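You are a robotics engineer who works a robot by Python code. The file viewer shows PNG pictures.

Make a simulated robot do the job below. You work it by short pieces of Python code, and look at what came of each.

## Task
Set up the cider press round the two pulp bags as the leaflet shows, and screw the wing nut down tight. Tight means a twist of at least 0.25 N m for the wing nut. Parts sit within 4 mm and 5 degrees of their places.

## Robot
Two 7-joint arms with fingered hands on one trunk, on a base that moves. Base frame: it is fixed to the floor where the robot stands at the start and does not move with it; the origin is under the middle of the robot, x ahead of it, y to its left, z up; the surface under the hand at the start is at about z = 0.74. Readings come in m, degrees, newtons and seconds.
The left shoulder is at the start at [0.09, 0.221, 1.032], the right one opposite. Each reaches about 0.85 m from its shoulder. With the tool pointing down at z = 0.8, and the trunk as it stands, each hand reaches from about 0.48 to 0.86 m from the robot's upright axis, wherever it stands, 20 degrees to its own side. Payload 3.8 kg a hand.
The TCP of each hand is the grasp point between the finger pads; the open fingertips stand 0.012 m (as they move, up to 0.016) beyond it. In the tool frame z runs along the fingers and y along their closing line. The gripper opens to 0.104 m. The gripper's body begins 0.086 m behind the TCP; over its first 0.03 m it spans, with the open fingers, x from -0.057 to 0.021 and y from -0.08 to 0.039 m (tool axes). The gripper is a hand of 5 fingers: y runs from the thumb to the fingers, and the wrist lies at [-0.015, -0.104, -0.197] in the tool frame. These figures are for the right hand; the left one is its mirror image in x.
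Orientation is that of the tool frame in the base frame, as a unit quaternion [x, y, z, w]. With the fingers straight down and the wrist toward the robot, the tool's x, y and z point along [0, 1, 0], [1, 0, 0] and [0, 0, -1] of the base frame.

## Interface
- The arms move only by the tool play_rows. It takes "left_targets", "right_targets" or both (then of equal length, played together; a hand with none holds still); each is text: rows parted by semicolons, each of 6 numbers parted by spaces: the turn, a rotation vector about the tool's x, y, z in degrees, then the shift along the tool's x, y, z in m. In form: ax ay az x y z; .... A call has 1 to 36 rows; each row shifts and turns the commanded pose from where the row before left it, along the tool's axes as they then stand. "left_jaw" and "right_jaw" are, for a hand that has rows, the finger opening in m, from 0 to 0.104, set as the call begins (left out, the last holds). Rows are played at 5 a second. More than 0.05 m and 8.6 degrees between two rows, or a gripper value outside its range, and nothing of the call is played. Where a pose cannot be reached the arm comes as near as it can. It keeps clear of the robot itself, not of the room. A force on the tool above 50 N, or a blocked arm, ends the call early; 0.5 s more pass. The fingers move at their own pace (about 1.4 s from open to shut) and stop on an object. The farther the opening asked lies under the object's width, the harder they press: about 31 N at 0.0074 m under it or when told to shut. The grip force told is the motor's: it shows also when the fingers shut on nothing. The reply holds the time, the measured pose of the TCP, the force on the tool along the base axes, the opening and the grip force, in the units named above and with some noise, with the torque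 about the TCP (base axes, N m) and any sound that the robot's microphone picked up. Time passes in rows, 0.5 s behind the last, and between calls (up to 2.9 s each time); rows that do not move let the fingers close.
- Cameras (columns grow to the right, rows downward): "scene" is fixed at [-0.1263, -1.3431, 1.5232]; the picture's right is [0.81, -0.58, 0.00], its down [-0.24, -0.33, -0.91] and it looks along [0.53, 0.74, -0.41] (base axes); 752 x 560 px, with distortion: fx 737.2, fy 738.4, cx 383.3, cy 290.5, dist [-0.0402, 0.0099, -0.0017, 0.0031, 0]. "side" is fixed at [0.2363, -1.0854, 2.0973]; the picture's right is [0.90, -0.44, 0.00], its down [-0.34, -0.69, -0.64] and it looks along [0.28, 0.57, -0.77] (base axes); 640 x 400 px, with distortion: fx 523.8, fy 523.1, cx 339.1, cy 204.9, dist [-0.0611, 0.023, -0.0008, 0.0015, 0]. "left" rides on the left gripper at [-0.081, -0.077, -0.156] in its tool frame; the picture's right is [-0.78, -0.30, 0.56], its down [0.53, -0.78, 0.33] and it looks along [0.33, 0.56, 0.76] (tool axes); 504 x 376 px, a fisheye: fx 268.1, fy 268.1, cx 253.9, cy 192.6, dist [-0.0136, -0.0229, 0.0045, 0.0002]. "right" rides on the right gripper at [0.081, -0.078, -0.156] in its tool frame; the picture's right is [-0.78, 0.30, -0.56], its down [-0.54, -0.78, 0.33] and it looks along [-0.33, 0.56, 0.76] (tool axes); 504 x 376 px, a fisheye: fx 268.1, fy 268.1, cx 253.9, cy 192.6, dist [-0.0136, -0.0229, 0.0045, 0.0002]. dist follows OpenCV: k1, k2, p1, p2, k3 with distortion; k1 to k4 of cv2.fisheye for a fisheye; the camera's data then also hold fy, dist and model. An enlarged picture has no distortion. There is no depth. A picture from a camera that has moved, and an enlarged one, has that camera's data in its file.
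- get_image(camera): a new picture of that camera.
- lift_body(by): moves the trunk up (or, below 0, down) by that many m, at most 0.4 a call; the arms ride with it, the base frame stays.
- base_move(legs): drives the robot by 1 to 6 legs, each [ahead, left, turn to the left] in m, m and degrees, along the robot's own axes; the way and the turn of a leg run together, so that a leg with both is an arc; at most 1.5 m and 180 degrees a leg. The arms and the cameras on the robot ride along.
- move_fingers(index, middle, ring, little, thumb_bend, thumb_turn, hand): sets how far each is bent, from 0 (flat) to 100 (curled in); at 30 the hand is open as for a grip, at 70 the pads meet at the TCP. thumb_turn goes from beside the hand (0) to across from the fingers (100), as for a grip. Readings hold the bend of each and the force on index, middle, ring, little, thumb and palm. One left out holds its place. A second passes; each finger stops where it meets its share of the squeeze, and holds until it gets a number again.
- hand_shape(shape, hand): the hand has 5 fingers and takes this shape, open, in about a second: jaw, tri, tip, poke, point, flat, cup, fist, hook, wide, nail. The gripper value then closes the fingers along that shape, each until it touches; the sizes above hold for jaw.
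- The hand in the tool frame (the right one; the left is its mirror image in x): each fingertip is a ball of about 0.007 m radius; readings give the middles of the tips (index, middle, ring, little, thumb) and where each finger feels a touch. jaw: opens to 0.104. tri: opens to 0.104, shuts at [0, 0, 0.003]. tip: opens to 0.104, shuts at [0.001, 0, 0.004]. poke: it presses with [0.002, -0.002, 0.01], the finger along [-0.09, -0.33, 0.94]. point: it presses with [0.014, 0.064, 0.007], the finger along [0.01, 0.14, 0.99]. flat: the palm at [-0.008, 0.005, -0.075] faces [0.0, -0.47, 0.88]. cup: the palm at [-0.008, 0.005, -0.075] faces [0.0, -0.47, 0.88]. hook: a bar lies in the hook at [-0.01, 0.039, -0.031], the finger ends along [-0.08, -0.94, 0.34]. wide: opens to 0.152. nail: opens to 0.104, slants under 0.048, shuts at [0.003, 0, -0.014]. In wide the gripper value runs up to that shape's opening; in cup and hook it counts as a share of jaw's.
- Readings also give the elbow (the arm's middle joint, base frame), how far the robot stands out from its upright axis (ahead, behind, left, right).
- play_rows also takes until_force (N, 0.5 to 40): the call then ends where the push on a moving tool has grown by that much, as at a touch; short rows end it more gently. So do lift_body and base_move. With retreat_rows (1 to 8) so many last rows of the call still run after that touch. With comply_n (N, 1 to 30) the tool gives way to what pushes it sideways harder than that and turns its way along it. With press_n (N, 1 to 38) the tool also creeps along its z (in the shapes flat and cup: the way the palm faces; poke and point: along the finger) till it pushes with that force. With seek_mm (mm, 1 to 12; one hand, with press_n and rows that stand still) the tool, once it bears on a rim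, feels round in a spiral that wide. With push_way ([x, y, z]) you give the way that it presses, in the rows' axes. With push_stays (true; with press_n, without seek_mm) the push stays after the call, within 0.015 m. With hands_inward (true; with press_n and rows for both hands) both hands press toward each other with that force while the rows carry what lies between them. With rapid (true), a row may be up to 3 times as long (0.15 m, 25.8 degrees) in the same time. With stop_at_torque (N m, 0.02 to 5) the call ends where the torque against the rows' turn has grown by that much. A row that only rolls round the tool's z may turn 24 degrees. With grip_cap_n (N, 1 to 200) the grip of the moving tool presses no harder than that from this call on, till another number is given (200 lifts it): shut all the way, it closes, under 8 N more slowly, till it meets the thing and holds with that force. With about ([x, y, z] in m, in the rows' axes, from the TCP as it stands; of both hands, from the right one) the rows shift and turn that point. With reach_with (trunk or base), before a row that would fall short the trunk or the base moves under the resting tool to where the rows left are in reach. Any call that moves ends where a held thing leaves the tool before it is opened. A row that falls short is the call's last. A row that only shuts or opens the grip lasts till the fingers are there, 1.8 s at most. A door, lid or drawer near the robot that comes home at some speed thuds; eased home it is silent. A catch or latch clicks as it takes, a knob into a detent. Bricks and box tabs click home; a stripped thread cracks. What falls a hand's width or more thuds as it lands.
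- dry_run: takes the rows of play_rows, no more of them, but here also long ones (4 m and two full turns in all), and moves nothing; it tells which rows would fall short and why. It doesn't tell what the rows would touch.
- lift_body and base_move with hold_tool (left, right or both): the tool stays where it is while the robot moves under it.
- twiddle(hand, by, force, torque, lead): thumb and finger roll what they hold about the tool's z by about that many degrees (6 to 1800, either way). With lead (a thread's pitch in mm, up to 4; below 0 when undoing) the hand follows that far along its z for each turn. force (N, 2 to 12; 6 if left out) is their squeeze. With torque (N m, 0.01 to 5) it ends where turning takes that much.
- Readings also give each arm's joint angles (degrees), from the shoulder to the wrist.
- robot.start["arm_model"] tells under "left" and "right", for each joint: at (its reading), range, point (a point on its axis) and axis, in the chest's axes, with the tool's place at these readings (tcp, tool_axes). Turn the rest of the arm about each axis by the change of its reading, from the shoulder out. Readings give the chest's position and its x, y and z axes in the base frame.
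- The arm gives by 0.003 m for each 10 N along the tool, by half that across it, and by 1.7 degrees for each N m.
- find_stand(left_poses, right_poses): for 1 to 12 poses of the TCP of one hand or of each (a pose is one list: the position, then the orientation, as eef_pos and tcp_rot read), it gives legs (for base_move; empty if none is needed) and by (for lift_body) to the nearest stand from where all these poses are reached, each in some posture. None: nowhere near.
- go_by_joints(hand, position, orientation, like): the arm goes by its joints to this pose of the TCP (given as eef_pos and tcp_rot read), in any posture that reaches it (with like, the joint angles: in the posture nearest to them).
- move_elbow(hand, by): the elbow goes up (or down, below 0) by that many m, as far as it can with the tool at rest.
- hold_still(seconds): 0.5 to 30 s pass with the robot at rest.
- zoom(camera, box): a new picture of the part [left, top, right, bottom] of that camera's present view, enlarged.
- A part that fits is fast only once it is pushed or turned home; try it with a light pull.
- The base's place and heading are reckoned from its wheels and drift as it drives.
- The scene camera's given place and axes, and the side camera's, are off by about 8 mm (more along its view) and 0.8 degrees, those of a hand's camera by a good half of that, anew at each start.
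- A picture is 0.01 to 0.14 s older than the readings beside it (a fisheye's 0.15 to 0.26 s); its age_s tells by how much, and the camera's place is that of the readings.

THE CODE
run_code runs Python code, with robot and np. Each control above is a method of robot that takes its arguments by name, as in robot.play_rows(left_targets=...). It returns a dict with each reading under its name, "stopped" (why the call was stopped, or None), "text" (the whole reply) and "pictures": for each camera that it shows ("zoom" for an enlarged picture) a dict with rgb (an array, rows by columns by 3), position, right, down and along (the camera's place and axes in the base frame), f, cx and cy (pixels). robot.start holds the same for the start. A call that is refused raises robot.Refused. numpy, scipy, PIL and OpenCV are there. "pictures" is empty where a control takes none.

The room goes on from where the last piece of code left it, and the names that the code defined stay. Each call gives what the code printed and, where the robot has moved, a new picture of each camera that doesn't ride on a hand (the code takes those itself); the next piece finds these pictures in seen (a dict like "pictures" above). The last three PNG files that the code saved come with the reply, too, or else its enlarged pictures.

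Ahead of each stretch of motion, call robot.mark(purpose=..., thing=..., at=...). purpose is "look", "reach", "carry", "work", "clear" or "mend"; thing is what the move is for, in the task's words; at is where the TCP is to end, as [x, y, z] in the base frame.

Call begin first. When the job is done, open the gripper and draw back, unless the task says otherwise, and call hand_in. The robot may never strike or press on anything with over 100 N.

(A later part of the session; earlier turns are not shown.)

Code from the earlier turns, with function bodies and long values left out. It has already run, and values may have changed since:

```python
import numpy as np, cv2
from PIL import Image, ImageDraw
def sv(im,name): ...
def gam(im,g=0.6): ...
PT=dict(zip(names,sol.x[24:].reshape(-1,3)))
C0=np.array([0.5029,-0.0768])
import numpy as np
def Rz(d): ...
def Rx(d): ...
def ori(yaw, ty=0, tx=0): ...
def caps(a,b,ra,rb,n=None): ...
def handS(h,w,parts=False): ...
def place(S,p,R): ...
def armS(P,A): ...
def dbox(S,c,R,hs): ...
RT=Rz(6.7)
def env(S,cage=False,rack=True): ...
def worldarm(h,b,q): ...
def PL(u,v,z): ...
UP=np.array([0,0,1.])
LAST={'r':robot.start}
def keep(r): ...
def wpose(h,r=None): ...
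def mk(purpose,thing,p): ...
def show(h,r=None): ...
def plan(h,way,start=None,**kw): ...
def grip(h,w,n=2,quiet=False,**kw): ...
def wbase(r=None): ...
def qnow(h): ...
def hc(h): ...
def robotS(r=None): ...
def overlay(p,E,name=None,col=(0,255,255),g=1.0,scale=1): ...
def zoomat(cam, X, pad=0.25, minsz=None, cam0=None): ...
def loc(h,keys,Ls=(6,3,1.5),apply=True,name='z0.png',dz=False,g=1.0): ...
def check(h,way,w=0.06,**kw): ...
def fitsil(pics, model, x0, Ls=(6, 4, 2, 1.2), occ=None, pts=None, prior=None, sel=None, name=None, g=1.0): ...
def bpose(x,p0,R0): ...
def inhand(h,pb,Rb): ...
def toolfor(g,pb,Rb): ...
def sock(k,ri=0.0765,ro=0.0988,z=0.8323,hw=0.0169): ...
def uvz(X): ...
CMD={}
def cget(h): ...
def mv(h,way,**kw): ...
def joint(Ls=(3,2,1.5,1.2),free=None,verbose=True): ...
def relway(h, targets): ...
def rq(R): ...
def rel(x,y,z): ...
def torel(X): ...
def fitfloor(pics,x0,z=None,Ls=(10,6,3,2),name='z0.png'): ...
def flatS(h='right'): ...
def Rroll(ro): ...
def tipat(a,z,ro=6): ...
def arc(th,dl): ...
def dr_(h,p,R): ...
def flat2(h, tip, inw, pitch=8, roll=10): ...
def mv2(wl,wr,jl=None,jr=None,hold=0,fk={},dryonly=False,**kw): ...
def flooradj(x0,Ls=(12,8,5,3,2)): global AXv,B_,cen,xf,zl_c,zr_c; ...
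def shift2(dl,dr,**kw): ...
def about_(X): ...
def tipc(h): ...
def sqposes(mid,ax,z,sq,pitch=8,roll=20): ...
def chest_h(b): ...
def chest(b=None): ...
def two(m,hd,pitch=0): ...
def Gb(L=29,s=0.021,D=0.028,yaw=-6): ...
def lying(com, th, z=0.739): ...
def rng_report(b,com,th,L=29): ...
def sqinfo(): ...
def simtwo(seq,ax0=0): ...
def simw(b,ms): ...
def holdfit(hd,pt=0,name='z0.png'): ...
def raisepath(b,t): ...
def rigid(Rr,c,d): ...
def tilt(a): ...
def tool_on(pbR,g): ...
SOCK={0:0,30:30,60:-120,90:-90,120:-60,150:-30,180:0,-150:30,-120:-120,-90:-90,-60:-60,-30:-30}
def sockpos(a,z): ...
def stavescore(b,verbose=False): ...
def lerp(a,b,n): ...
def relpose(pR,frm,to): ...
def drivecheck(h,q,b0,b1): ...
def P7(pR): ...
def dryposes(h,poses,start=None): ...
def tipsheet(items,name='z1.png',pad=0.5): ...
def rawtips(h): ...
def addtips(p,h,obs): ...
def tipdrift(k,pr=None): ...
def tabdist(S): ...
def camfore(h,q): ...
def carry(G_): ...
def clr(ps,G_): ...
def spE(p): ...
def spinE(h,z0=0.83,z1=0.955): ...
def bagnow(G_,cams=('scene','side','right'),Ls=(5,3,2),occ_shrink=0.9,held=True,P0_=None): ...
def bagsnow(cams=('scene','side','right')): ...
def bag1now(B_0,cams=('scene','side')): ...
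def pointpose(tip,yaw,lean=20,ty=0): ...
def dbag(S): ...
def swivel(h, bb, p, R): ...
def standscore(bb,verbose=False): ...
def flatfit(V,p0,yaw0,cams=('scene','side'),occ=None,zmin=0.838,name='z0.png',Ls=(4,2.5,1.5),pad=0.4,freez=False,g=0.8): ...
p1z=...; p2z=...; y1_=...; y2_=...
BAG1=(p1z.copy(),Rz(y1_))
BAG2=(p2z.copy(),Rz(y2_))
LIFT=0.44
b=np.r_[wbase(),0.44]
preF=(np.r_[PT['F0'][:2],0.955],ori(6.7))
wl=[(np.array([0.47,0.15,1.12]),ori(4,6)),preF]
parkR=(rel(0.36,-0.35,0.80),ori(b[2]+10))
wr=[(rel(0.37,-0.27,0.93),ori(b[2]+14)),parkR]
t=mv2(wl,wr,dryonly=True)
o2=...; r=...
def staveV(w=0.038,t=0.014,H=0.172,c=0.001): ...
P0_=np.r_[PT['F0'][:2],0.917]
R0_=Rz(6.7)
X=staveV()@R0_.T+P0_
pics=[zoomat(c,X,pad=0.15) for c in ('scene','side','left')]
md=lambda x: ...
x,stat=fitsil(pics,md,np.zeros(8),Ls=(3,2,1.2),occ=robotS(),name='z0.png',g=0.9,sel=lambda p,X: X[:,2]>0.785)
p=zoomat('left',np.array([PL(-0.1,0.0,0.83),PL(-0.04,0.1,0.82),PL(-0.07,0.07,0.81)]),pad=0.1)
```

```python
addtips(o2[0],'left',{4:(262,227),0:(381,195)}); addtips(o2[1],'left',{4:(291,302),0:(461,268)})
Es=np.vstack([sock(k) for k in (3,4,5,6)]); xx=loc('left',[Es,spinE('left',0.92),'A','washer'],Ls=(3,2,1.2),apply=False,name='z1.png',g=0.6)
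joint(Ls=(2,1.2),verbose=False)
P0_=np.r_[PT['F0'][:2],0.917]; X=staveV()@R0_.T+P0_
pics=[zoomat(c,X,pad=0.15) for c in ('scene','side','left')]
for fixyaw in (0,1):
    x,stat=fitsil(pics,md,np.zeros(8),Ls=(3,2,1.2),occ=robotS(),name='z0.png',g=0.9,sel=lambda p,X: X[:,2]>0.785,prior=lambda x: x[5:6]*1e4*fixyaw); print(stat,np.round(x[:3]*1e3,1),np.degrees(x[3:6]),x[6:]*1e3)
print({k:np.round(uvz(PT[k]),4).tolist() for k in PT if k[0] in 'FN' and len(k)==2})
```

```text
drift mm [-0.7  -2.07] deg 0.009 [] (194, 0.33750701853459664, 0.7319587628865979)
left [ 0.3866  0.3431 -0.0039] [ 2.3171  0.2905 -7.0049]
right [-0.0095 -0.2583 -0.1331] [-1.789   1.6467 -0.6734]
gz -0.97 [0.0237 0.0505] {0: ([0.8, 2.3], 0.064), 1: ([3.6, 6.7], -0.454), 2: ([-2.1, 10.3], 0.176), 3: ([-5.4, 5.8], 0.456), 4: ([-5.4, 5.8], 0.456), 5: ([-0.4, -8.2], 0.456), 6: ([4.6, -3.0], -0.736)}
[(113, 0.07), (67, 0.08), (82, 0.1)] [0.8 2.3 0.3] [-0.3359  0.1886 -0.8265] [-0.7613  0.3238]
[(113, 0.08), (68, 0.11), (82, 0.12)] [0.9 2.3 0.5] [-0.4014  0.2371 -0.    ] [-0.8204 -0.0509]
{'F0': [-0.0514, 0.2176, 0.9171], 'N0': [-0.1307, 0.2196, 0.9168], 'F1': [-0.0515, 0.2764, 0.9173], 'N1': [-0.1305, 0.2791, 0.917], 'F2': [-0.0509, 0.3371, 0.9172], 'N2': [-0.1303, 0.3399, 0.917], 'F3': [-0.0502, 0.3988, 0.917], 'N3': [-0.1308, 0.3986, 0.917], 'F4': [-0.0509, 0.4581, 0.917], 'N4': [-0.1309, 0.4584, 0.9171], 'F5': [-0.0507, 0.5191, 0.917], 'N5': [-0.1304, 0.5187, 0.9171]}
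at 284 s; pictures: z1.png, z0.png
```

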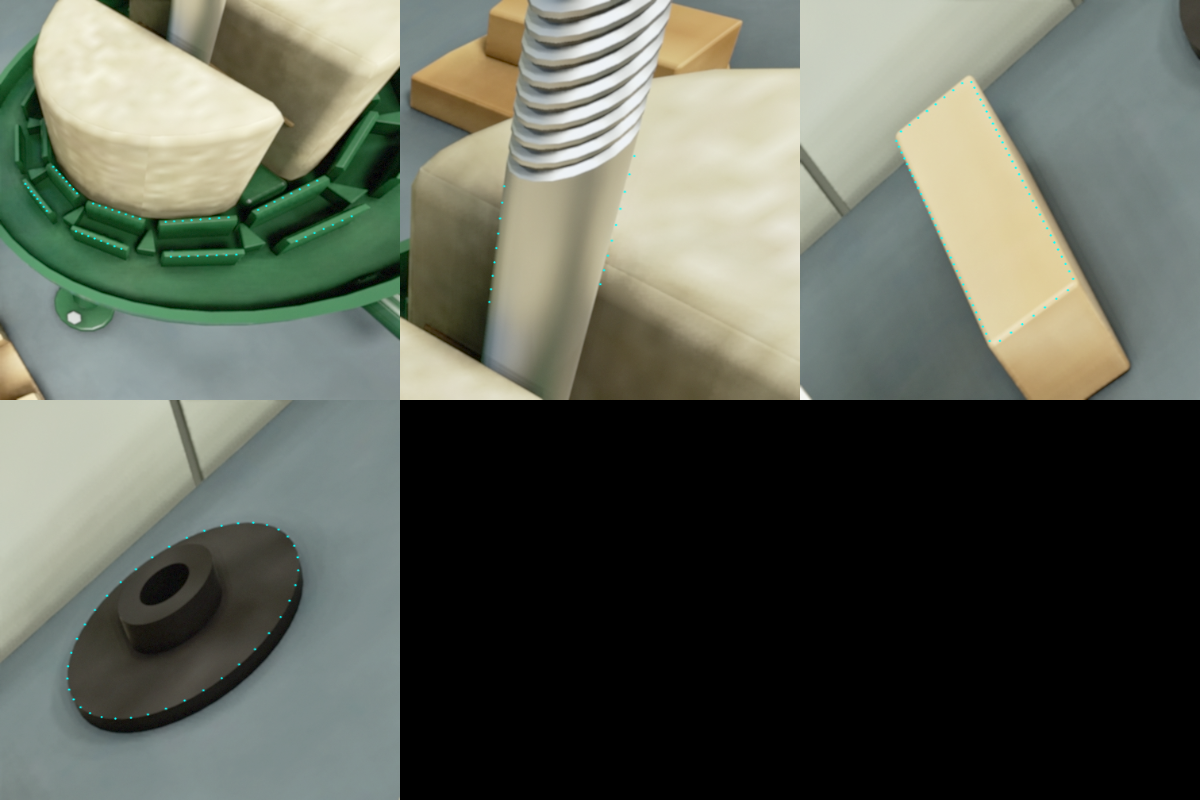

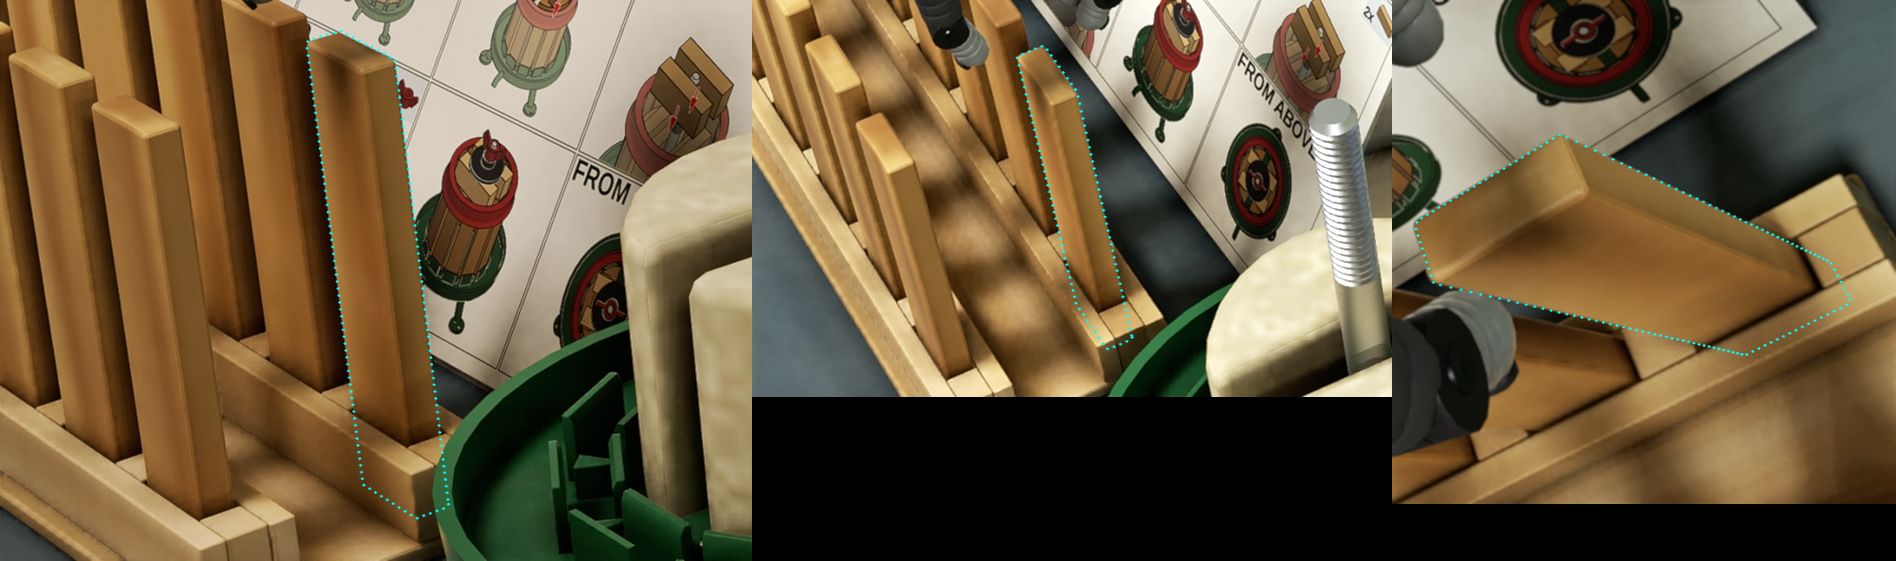

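```python
SH_=0.172; SV=staveV(0.0372,0.014,SH_); DEP=0.016
RACK={r_+str(i):np.array([u_,0.219+0.06*i]) for r_,u_ in (('F',-0.0505),('N',-0.1305)) for i in range(6)}; INRACK=set(RACK); PLACED={}
GS0=(np.array([0,0,-DEP]),np.array([[0,1,0],[1,0,0],[0,0,-1.]]))
def stpose(u,v,zb,yw,G_):  # tool pose for a stave whose foot is at u,v,zb
    return toolfor(G_,PL(u,v,zb+SH_),Rz(6.7+yw))
def suv(a,r_=0.0877): return r_*np.cos(np.radians(a)),r_*np.sin(np.radians(a))
def triS(w,h='left'):
    s=1 if h=='left' else -1; y=w/2+0.007; o=[]
    for x0,x1 in ((-0.007,-0.009),(0.011,0.009)): o+=[caps([s*x0,0.03,-0.08],[s*x1,0.022+0.5*y,-0.036],0.0105,0.0105),caps([s*x1,0.022+0.5*y,-0.036],[s*x1,y,0.004],0.0105,0.0075)]
    for x_ in (0.028,0.044): o+=[caps([s*x_,0.025,-0.082],[s*x_,0.018,-0.046],0.01,0.01),caps([s*x_,0.018,-0.046],[s*x_*0.87,-0.008,-0.055],0.01,0.009)]
    S=handS(h,w,parts=True); return np.vstack(o+[S[k] for k in S if k not in('index','middle','ring','little')])
SVS=np.array([[0,y_,z_,0.007] for y_ in (-0.012,0,0.012) for z_ in np.linspace(-SH_+0.007,-0.007,14)]+[[x_,y_,z_,0.0] for x_ in (-0.007,0.007) for y_ in (-0.0186,0.0186) for z_ in np.linspace(-SH_,0,14)])
def world(S,skip=(),held=False):
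    D={k:v for k,v in env(S,rack=False).items() if k in('spindle','leaflet','base')}
    for i,B__ in enumerate((BAG1,BAG2)):
        q=(S[:,:3]-B__[0])@B__[1]; d=np.c_[np.hypot(q[:,0],q[:,1])-0.073,0.015-q[:,0],q[:,2]-0.105]; D['bag%d'%i]=(np.where(d.max(1)>0,np.linalg.norm(np.maximum(d,0),axis=1),d.max(1))-S[:,3]).min()
    D['rack']=min([dbox(S,PL(*RACK[k],0.831),RT,np.array([0.007,0.0186,0.086])).min() for k in INRACK if k not in skip]+[1])
    D['staves']=min([dbox(S,p_-R_[:,2]*SH_/2,R_,np.array([0.007,0.0186,SH_/2])).min() for k,(p_,R_) in PLACED.items() if k not in skip]+[1])
    return D
def pathclr(ps,w,G_=None,skip=(),h='left'):
    o={}; S0=triS(w,h)
    for p_,R_ in ps:
        for k,v in world(place(S0,p_,R_),skip).items(): o['h-'+k]=min(o.get('h-'+k,9),v)
        if G_ is not None:
            for k,v in world(place(SVS,p_+R_@G_[0],R_@G_[1]),skip).items(): o['s-'+k]=min(o.get('s-'+k,9),v)
    return {k:round(float(v),3) for k,v in o.items() if v<0.03}
def stavefit(G_=None,P0_=None,cams=('scene','side','left'),name='z0.png',fitH=False,Ls=(4,2.5,1.5,1),zmin=0.834,quiet=False,h='left'):
    if P0_ is None: p_,R_=wpose(h); P0_=(p_+R_@G_[0],R_@G_[1])
    X=SV@P0_[1].T+P0_[0]; pics=[p for p in [zoomat(c,X,pad=0.15) for c in cams] if p is not None]
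    oc=[robotS_tri(),caps(np.r_[C0,0.82],np.r_[C0,1.045],0.011,0.011)]+[place(BAGS_,*B__) for B__ in (BAG1,BAG2)]+[place(SVS[:42]*[1,1,1,1.15],p_,R_) for k,(p_,R_) in PLACED.items() if np.linalg.norm(p_-P0_[0])>0.01]
    md=lambda x: (lambda pr: (staveV(0.0372,0.014,SH_+x[6]) if fitH else SV)@pr[1].T+pr[0])(bpose(x[:6],*P0_))
    x,stat=fitsil(pics,md,np.zeros(7 if fitH else 6),Ls=Ls,occ=np.vstack(oc),name=name,g=0.8,sel=lambda p,X: X[:,2]>zmin,prior=lambda x: np.r_[x[:3]*150,x[3:5]*10,x[5]*60]); p_,R_=bpose(x[:6],*P0_)
    if not quiet: print('fit',stat,'shift',np.round(x[:3]*1e3,1),'turn',np.round(np.degrees(x[3:6]),2),x[6:])
    return p_,R_,pics
BAGS_=np.array([[x_,y_,z_,r__] for z_ in np.arange(0.02,0.09,0.012) for x_,y_,r__ in [(0.044,0,0.028),(0.04,0.022,0.024),(0.04,-0.022,0.024),(0.032,0.043,0.017),(0.032,-0.043,0.017),(0.025,0.058,0.01),(0.025,-0.058,0.01)]]+[[x_,y_,0.097,0.008] for x_ in np.arange(0.022,0.07,0.008) for y_ in np.arange(-0.064,0.065,0.008) if np.hypot(x_,y_)<0.067])
def robotS_tri():
    o=[]; bb=np.r_[wbase(),LIFT]
    for h in ('left','right'): o+=[place(triS(LAST['r'][h+'_gripper_width'] if h=='left' else 0.03,h),*wpose(h)),armS(*worldarm(h,bb,qnow(h)))]
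    return np.vstack(o)
def sockerr(a,p_,R_):
    Ra=Rz(6.7+a); foot=p_-R_[:,2]*SH_; e=Ra.T@(foot-sockpos(a,0.81)); t=np.degrees(Ra.T@R_[:,2])[:2]; yw=(np.degrees(np.arctan2(R_[1,0],R_[0,0]))-6.7-a+90)%180-90
    print('socket %d: foot radial %.1f tang %.1f z %.1f mm; lean radial %.2f tang %.2f; yaw %.2f'%(a,*(e*1e3),*t,yw)); return e,t,yw
k='F0'; gp=toolfor(GS0,PL(*RACK[k],0.917),Rz(6.7)); print(pathclr([gp],0.04,skip=(k,)))
for a in SOCK: print(a,pathclr([stpose(*suv(a),0.81,SOCK[a],GS0)],0.034),end=' ')
mk('reach','stave',gp[0]); r=mv('left',relway('left',[gp]),fk=dict(v=0.025))
r=grip('left',0.0,n=2); print(r['left_fingertips'])
p_,R_,pics=stavefit(P0_=(PL(*RACK[k],0.917),Rz(6.7)),zmin=0.78); Gs=inhand('left',p_,R_); print(Gs)
```

```text
{'h-rack': 0.022}
0 {'h-spindle': 0.021} 30 {'h-spindle': 0.021} 60 {} 90 {} 120 {} 150 {} 180 {} -150 {} -120 {'h-spindle': 0.021} -90 {'h-spindle': 0.021} -60 {'h-spindle': 0.021} -30 {'h-spindle': 0.021} left t=284.9 stop: None p [0.4284 0.1358 0.9004] yaw 6.6 z [ 0.     0.002 -1.   ] F [-0.2, 0.6, 0.1] M [0.02, -0.03, 0.03] w 0.0403 g 0.0 [0.0, 0.1, 0.0, 0.0, 0.0, 0.0] q [-14.7, 48.3, -0.1, 97.2, 30.6, -45.9, 27.8] 
   >> left joints allow a turn about the tool's z of: [140.0, -180.0]
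   >> stops so far: 2
left t=287.0 stop: None p [0.4284 0.1359 0.9005] yaw 6.6 z [ 0.002  0.001 -1.   ] F [-0.7, -0.1, -0.1] M [0.02, -0.07, 0.04] w 0.0065 g 30.3 [15.6, 14.2, 0.0, 0.0, 29.8, 0.0] q [-14.8, 48.3, 0.0, 97.2, 30.5, -45.8, 27.9] 
   >> left_mean force: [0.11, 0.26, 0.0]
   >> left_touch: [[-0.0099, 0.0059, 0.0035], [0.0112, 0.0067, 0.0028], -, -, [-0.0001, -0.0084, 0.0023]]
   >> right_mean force: [-0.02, 0.0, -0.25]
   >> left joints allow a turn about the tool's z of: [140.0, -180.0]
   >> stops so far: 2
[[-0.0099, 0.0103, 0.0036], [0.0103, 0.0106, 0.003], [0.0254, -0.0077, -0.062], [0.0361, -0.007, -0.0669], [0.0004, -0.012, 0.001]]
fit [(96, 0.07), (53, 0.13), (71, 0.09)] shift [2.6 0.3 0.6] turn [ 0.08  1.39 -0.58] []
(array([-0.0009,  0.0013, -0.0171]), array([[-0.0092,  1.    , -0.0039],
       [ 0.9996,  0.0093,  0.0259],
       [ 0.0259, -0.0037, -0.9997]]))
at 287 s; pictures: scene, side, z0.png
```

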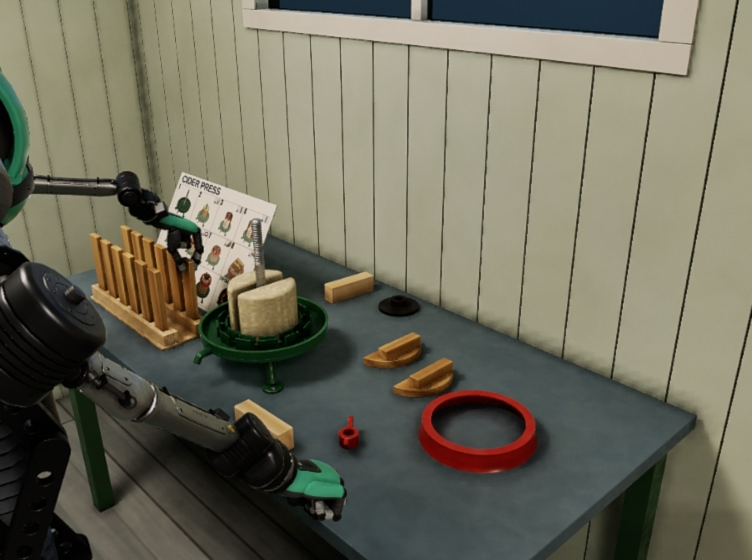

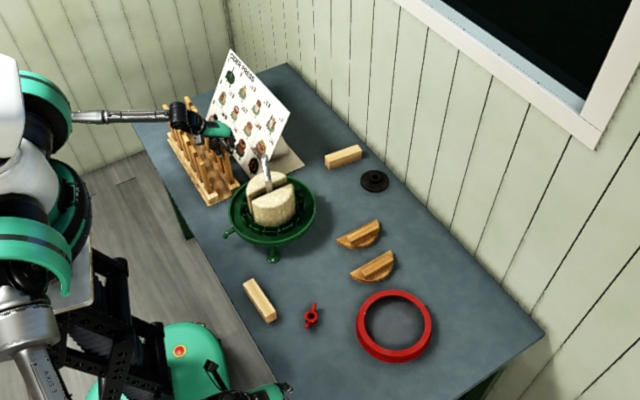

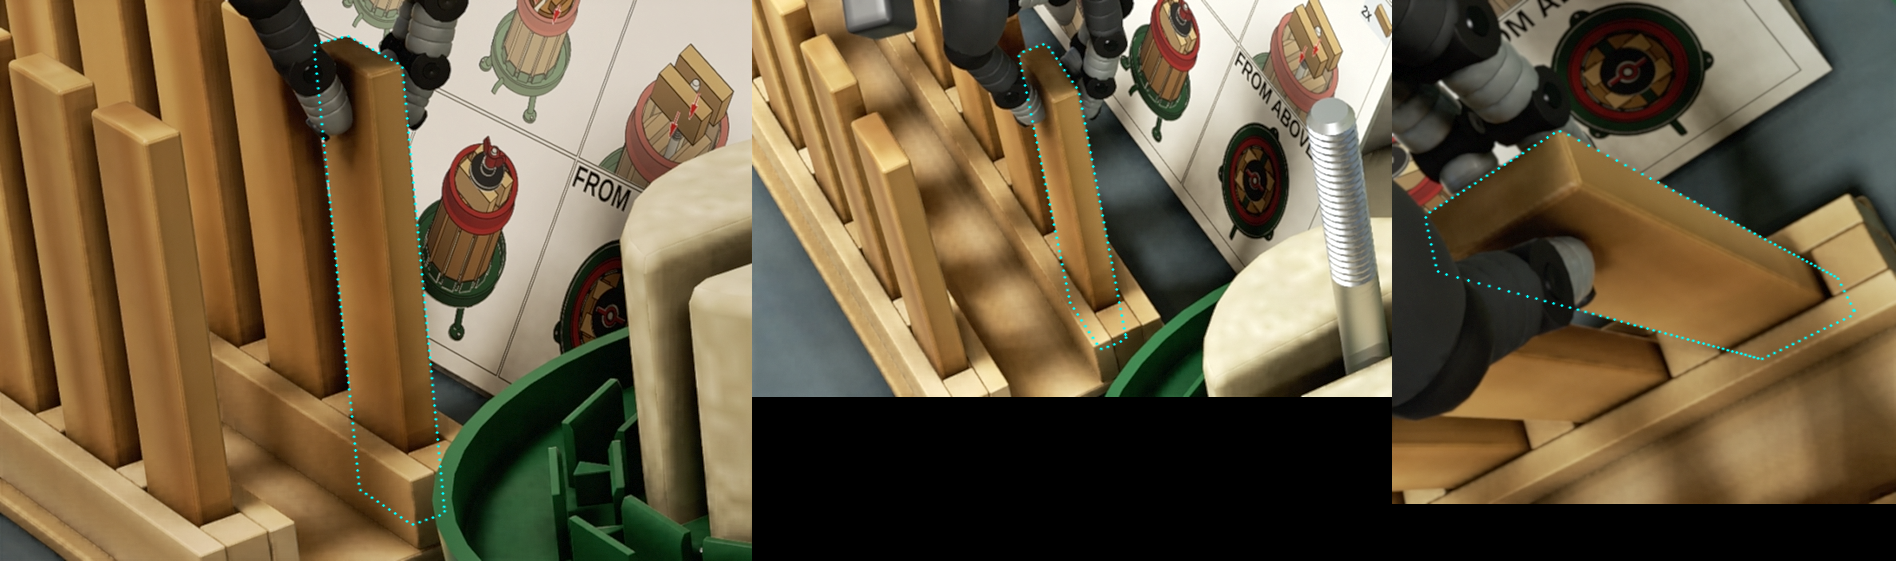

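```python
def dorun(way,w,G_=None,skip=(),v=0.04,jaw=None,lim=0.004,purpose='carry',thing='stave',fkx={},**kw):
    fk=dict(v=v,**fkx); ps=plan('left',way,start=cget('left'),**fk)[1]; c=pathclr(ps,w,G_,skip); res_=dryposes('left',ps[:36]); print(len(ps),c,res_[1] if 'every' not in res_[1][0] else '')
    if 'every row' not in res_[1][0] or min(list(c.values())+[1])<lim: print('NOT RUN'); return None
    mk(purpose,thing,way[-1][0]); return mv('left',way,jaw=jaw,fk=fk,**kw)
a=-60; yw=SOCK[a]; p_,R_=cget('left'); u_,v_=suv(a)
way=[(p_+0.05*UP,R_),stpose(-0.03,0.19,0.89,-5,Gs),stpose(0.035,0.10,0.94,-22,Gs),stpose(0.068,0.0,0.945,-42,Gs),stpose(*suv(a,0.100),0.925,yw,Gs),stpose(*suv(a,0.093),0.875,yw,Gs),stpose(u_,v_,0.839,yw,Gs)+(0.02,)]
r=dorun(way,0.012,Gs,skip=(k,))
if r:
    INRACK.discard(k); p_,R_,pics=stavefit(Gs,fitH=True); sockerr(a,p_,R_)
```

```text
17 {'h-rack': 0.025, 's-base': 0.007, 's-bag0': 0.01, 's-bag1': 0.023, 's-rack': 0.022} 
left t=290.8 stop: None p [ 0.5546 -0.1463  0.9948] yaw -52.8 z [ 0.01  -0.021 -1.   ] F [-0.6, 0.0, -1.1] M [0.02, -0.03, 0.01] w 0.0072 g 31.3 [15.2, 14.6, 0.0, 0.1, 29.6, 0.0] q [38.0, 29.7, -33.1, 73.6, 60.2, -61.5, -30.2] 
   >> left_touch: [[-0.0039, 0.0061, 0.0029], [0.0103, 0.0077, 0.0027], -, -, [0.0038, -0.0066, 0.002]]
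   >> left joints allow a turn about the tool's z of: [50.0, -150.0]
   >> stops so far: 2
fit [(132, 0.53), (78, 0.6), (49, 0.37)] shift [-0.1  0.2 -0.2] turn [ 1.13  0.3  -1.76] [0.0047]
socket -60: foot radial -4.1 tang 0.4 z 29.7 mm; lean radial 1.23 tang -0.43; yaw -1.76
at 291 s; pictures: scene, side, z0.png
```

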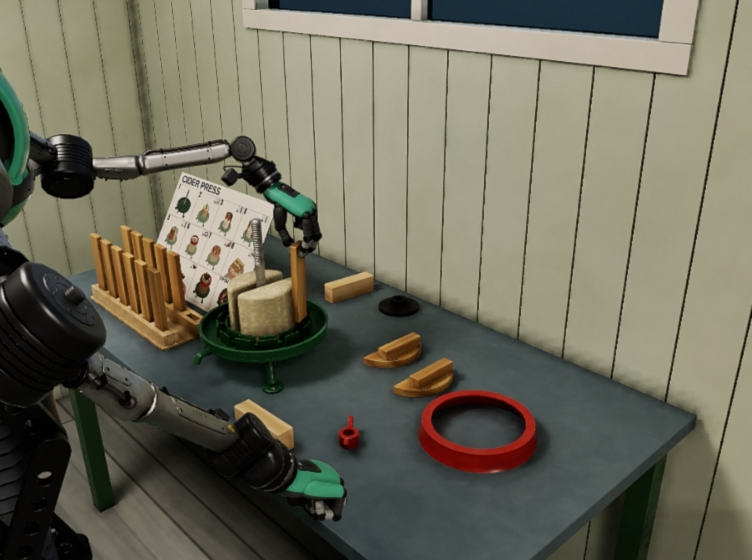

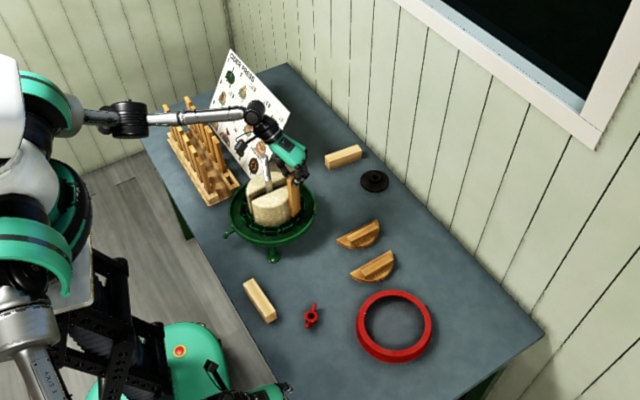

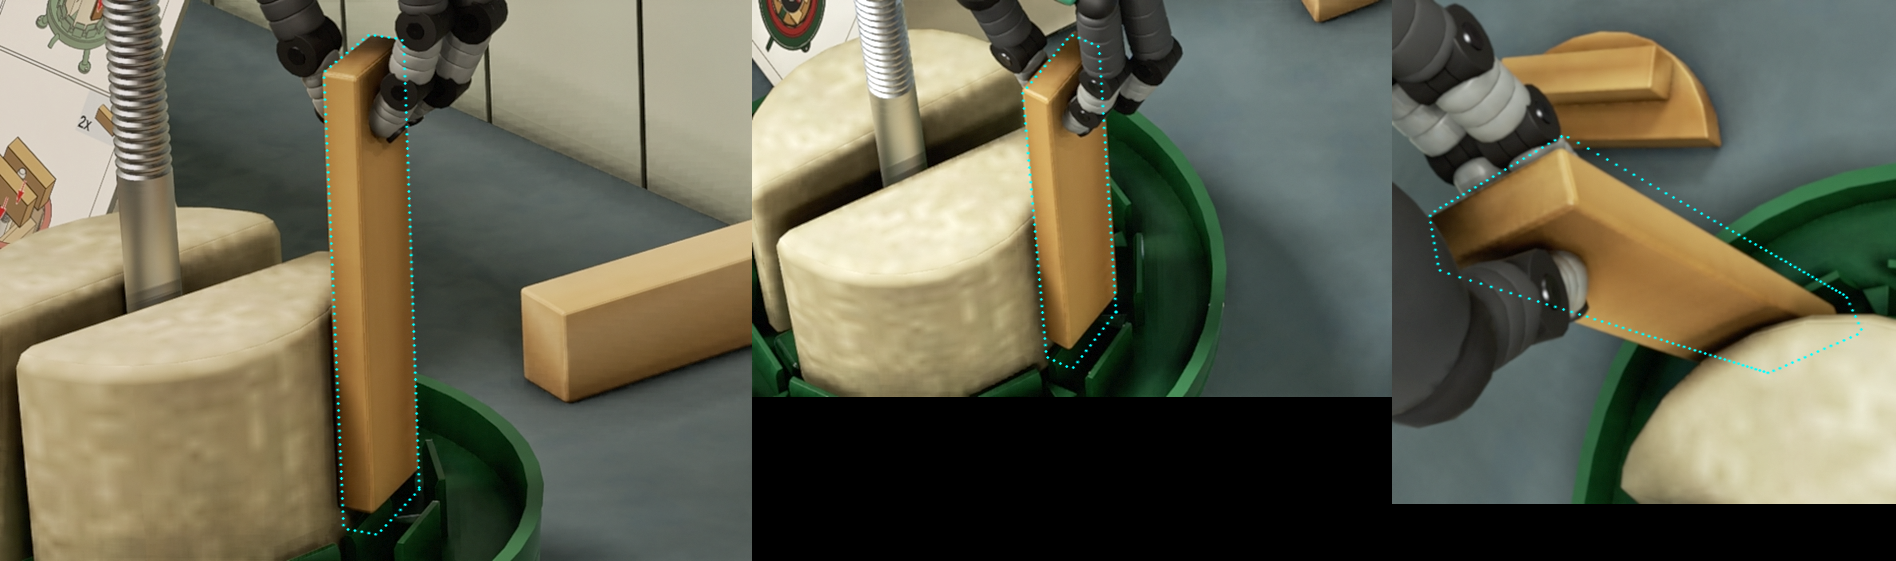

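```python
SH_=0.168; SV=staveV(0.0372,0.014,SH_)
p_,R_,pics=stavefit(Gs,fitH=True,cams=('scene','side'),Ls=(4,2.5,1.5,1),name='z1.png'); sockerr(a,p_,R_)
p2_,R2_,pics=stavefit(P0_=(p_,R_),fitH=True,Ls=(3,2,1.5,1)); sockerr(a,p2_,R2_); print(inhand('left',p_,R_),LAST['r']['left_fingertips'])
```

```text
fit [(132, 0.2), (80, 0.24)] shift [ 0.7  2.2 -1.4] turn [ 2.26 -0.29 -2.98] [0.0015]
socket -60: foot radial -6.7 tang 5.7 z 32.6 mm; lean radial 1.75 tang -1.60; yaw -2.96
fit [(134, 0.1), (80, 0.2), (78, 0.06)] shift [ 0.2 -0.1  0.1] turn [-0.26  0.29 -0.84] [0.0009]
socket -60: foot radial -6.3 tang 4.7 z 32.6 mm; lean radial 1.69 tang -1.23; yaw -3.81
(array([ 0.001 , -0.0001, -0.0157]), array([[-0.0606,  0.9976, -0.0327],
       [ 0.9966,  0.0623,  0.0534],
       [ 0.0553, -0.0293, -0.998 ]])) [[-0.0067, 0.0104, 0.0038], [0.01, 0.0107, 0.0038], [0.0263, -0.004, -0.0661], [0.0369, -0.0055, -0.0709], [0.0028, -0.0117, 0.002]]
at 291 s; pictures: z1.png, z0.png
```

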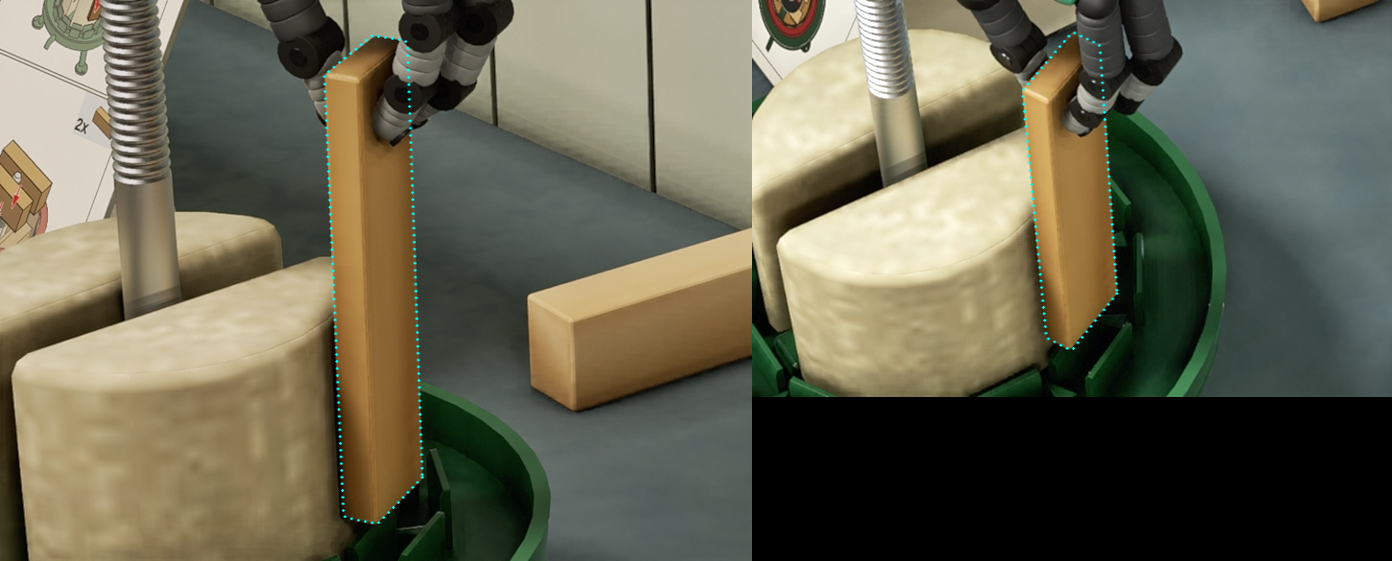

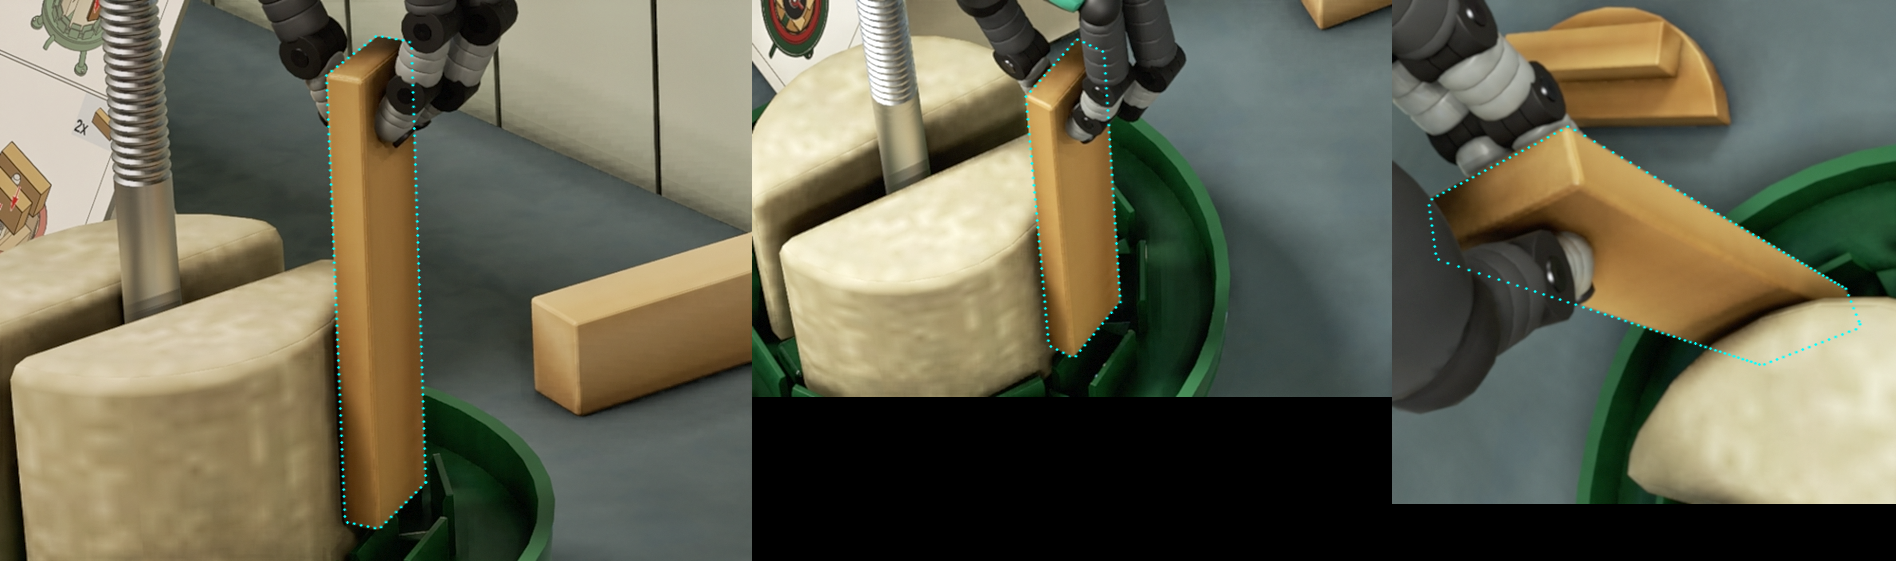

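```python
SH_=0.169; SV=staveV(0.0372,0.014,SH_); SVS=np.array([[0,y_,z_,0.007] for y_ in (-0.012,0,0.012) for z_ in np.linspace(-SH_+0.007,-0.007,14)]+[[x_,y_,z_,0.0] for x_ in (-0.007,0.007) for y_ in (-0.0186,0.0186) for z_ in np.linspace(-SH_,0,14)])
Gs=inhand('left',p2_,R2_)
r=mv('left',relway('left',[stpose(u_,v_,0.835,yw,Gs)]),fk=dict(v=0.005,w=2.5,sig=0.3))
p_,R_,pics=stavefit(Gs); sockerr(a,p_,R_)
E=np.vstack([sock(-2),sock(-2,0.0795,0.0958)]); ims=[]
for c in ('scene','side'):
    p=zoomat(c,E[:,:3],pad=0.4); ims.append(overlay(p,E,g=0.5))
Hh=max(i.shape[0] for i in ims); sv(np.hstack([cv2.copyMakeBorder(i,0,Hh-i.shape[0],0,0,0) for i in ims]),'z1.png')
```

```text
left t=291.9 stop: None p [ 0.5539 -0.1491  0.9887] yaw -48.9 z [ 0.019 -0.054 -0.998] F [0.6, 0.0, 0.0] M [0.02, -0.02, -0.02] w 0.007 g 31.3 [15.7, 14.9, 0.1, 0.1, 29.7, 0.0] q [35.9, 29.7, -32.2, 74.8, 58.9, -58.7, -26.6] 
   >> left_touch: [[-0.0046, 0.006, 0.003], [0.0071, 0.0066, 0.0032], -, -, [0.0012, -0.0075, 0.002]]
   >> left joints allow a turn about the tool's z of: [50.0, -150.0]
   >> stops so far: 2
fit [(127, 0.06), (82, 0.13), (79, 0.13)] shift [ 0.2  1.3 -1.5] turn [-0.16 -0.23 -0.32] []
socket -60: foot radial -0.2 tang 1.1 z 23.9 mm; lean radial -0.29 tang -0.39; yaw -0.27
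at 292 s; pictures: scene, side, z0.png, z1.png
```

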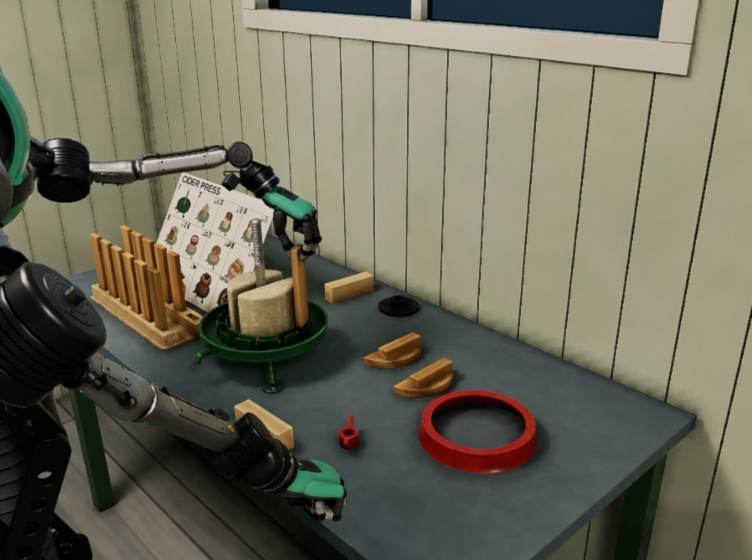

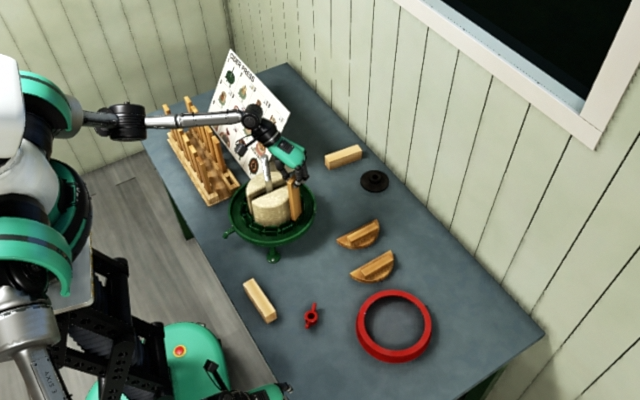

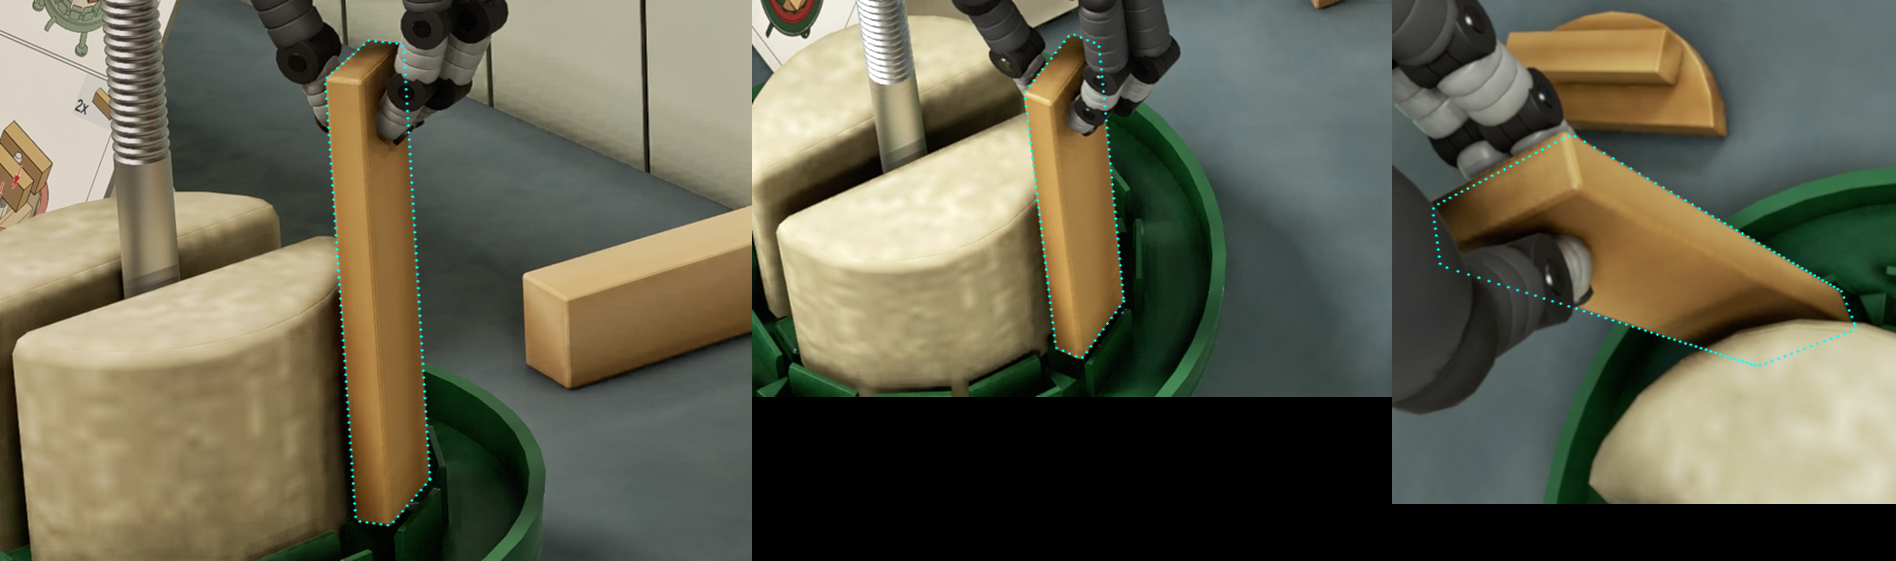

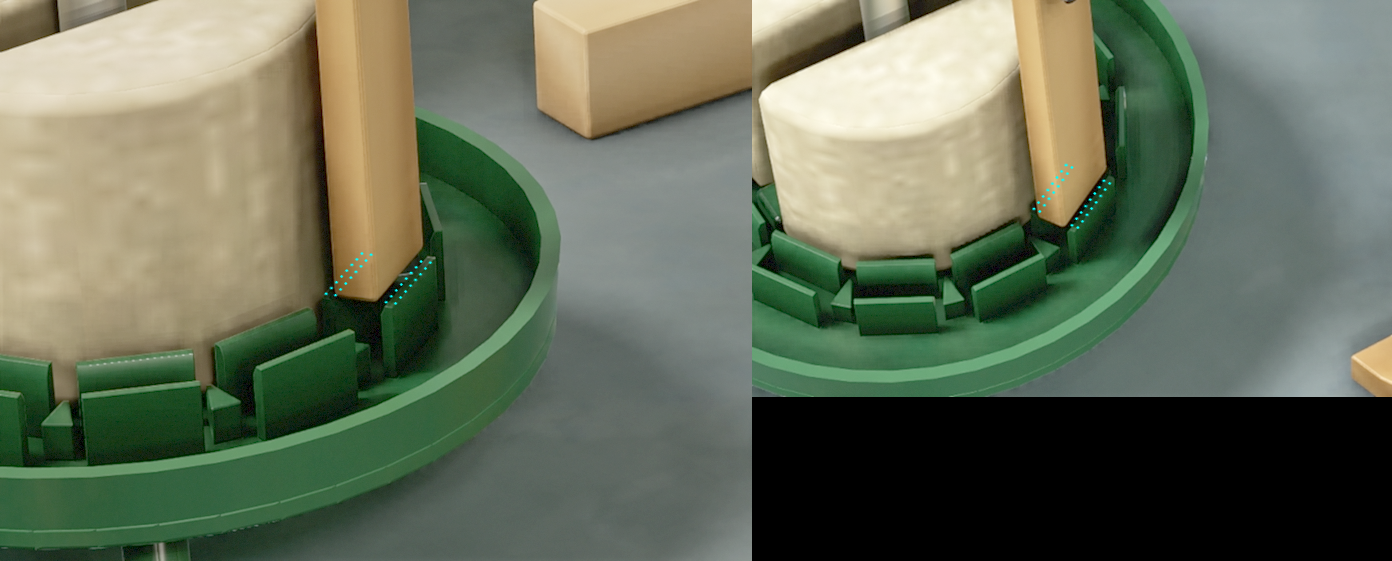

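```python
Gs=inhand('left',p_,R_)
mk('carry','stave',stpose(u_,v_,0.81,yw,Gs)[0])
r=mv('left',relway('left',[stpose(u_,v_,0.829,yw,Gs),stpose(u_,v_,0.8075,yw,Gs)]),fk=dict(v=0.005,sig=0.3),until_force=4.0)
p_,R_,pics=stavefit(Gs,zmin=0.84); sockerr(a,p_,R_)
```

```text
left t=293.5 stop: None p [ 0.5552 -0.15    0.9628] yaw -48.7 z [ 0.011 -0.059 -0.998] F [0.0, -0.4, 2.4] M [0.0, -0.01, -0.06] w 0.0071 g 30.7 [15.2, 15.1, 0.0, 0.0, 30.5, 0.1] q [35.5, 27.9, -32.5, 70.4, 59.3, -56.2, -29.4] 
   >> left_touch: [[-0.0054, 0.0062, 0.0035], [0.0081, 0.0073, 0.0032], -, -, [0.0003, -0.0079, 0.0021]]
   >> left joints allow a turn about the tool's z of: [40.0, -140.0]
   >> stops so far: 2
fit [(96, 0.06), (51, 0.08), (64, 0.06)] shift [-0.6 -1.   2.3] turn [0.34 0.33 0.26] []
socket -60: foot radial 0.3 tang -1.2 z 0.3 mm; lean radial 0.23 tang 0.26; yaw 0.12
at 294 s; pictures: scene, side, z0.png
```

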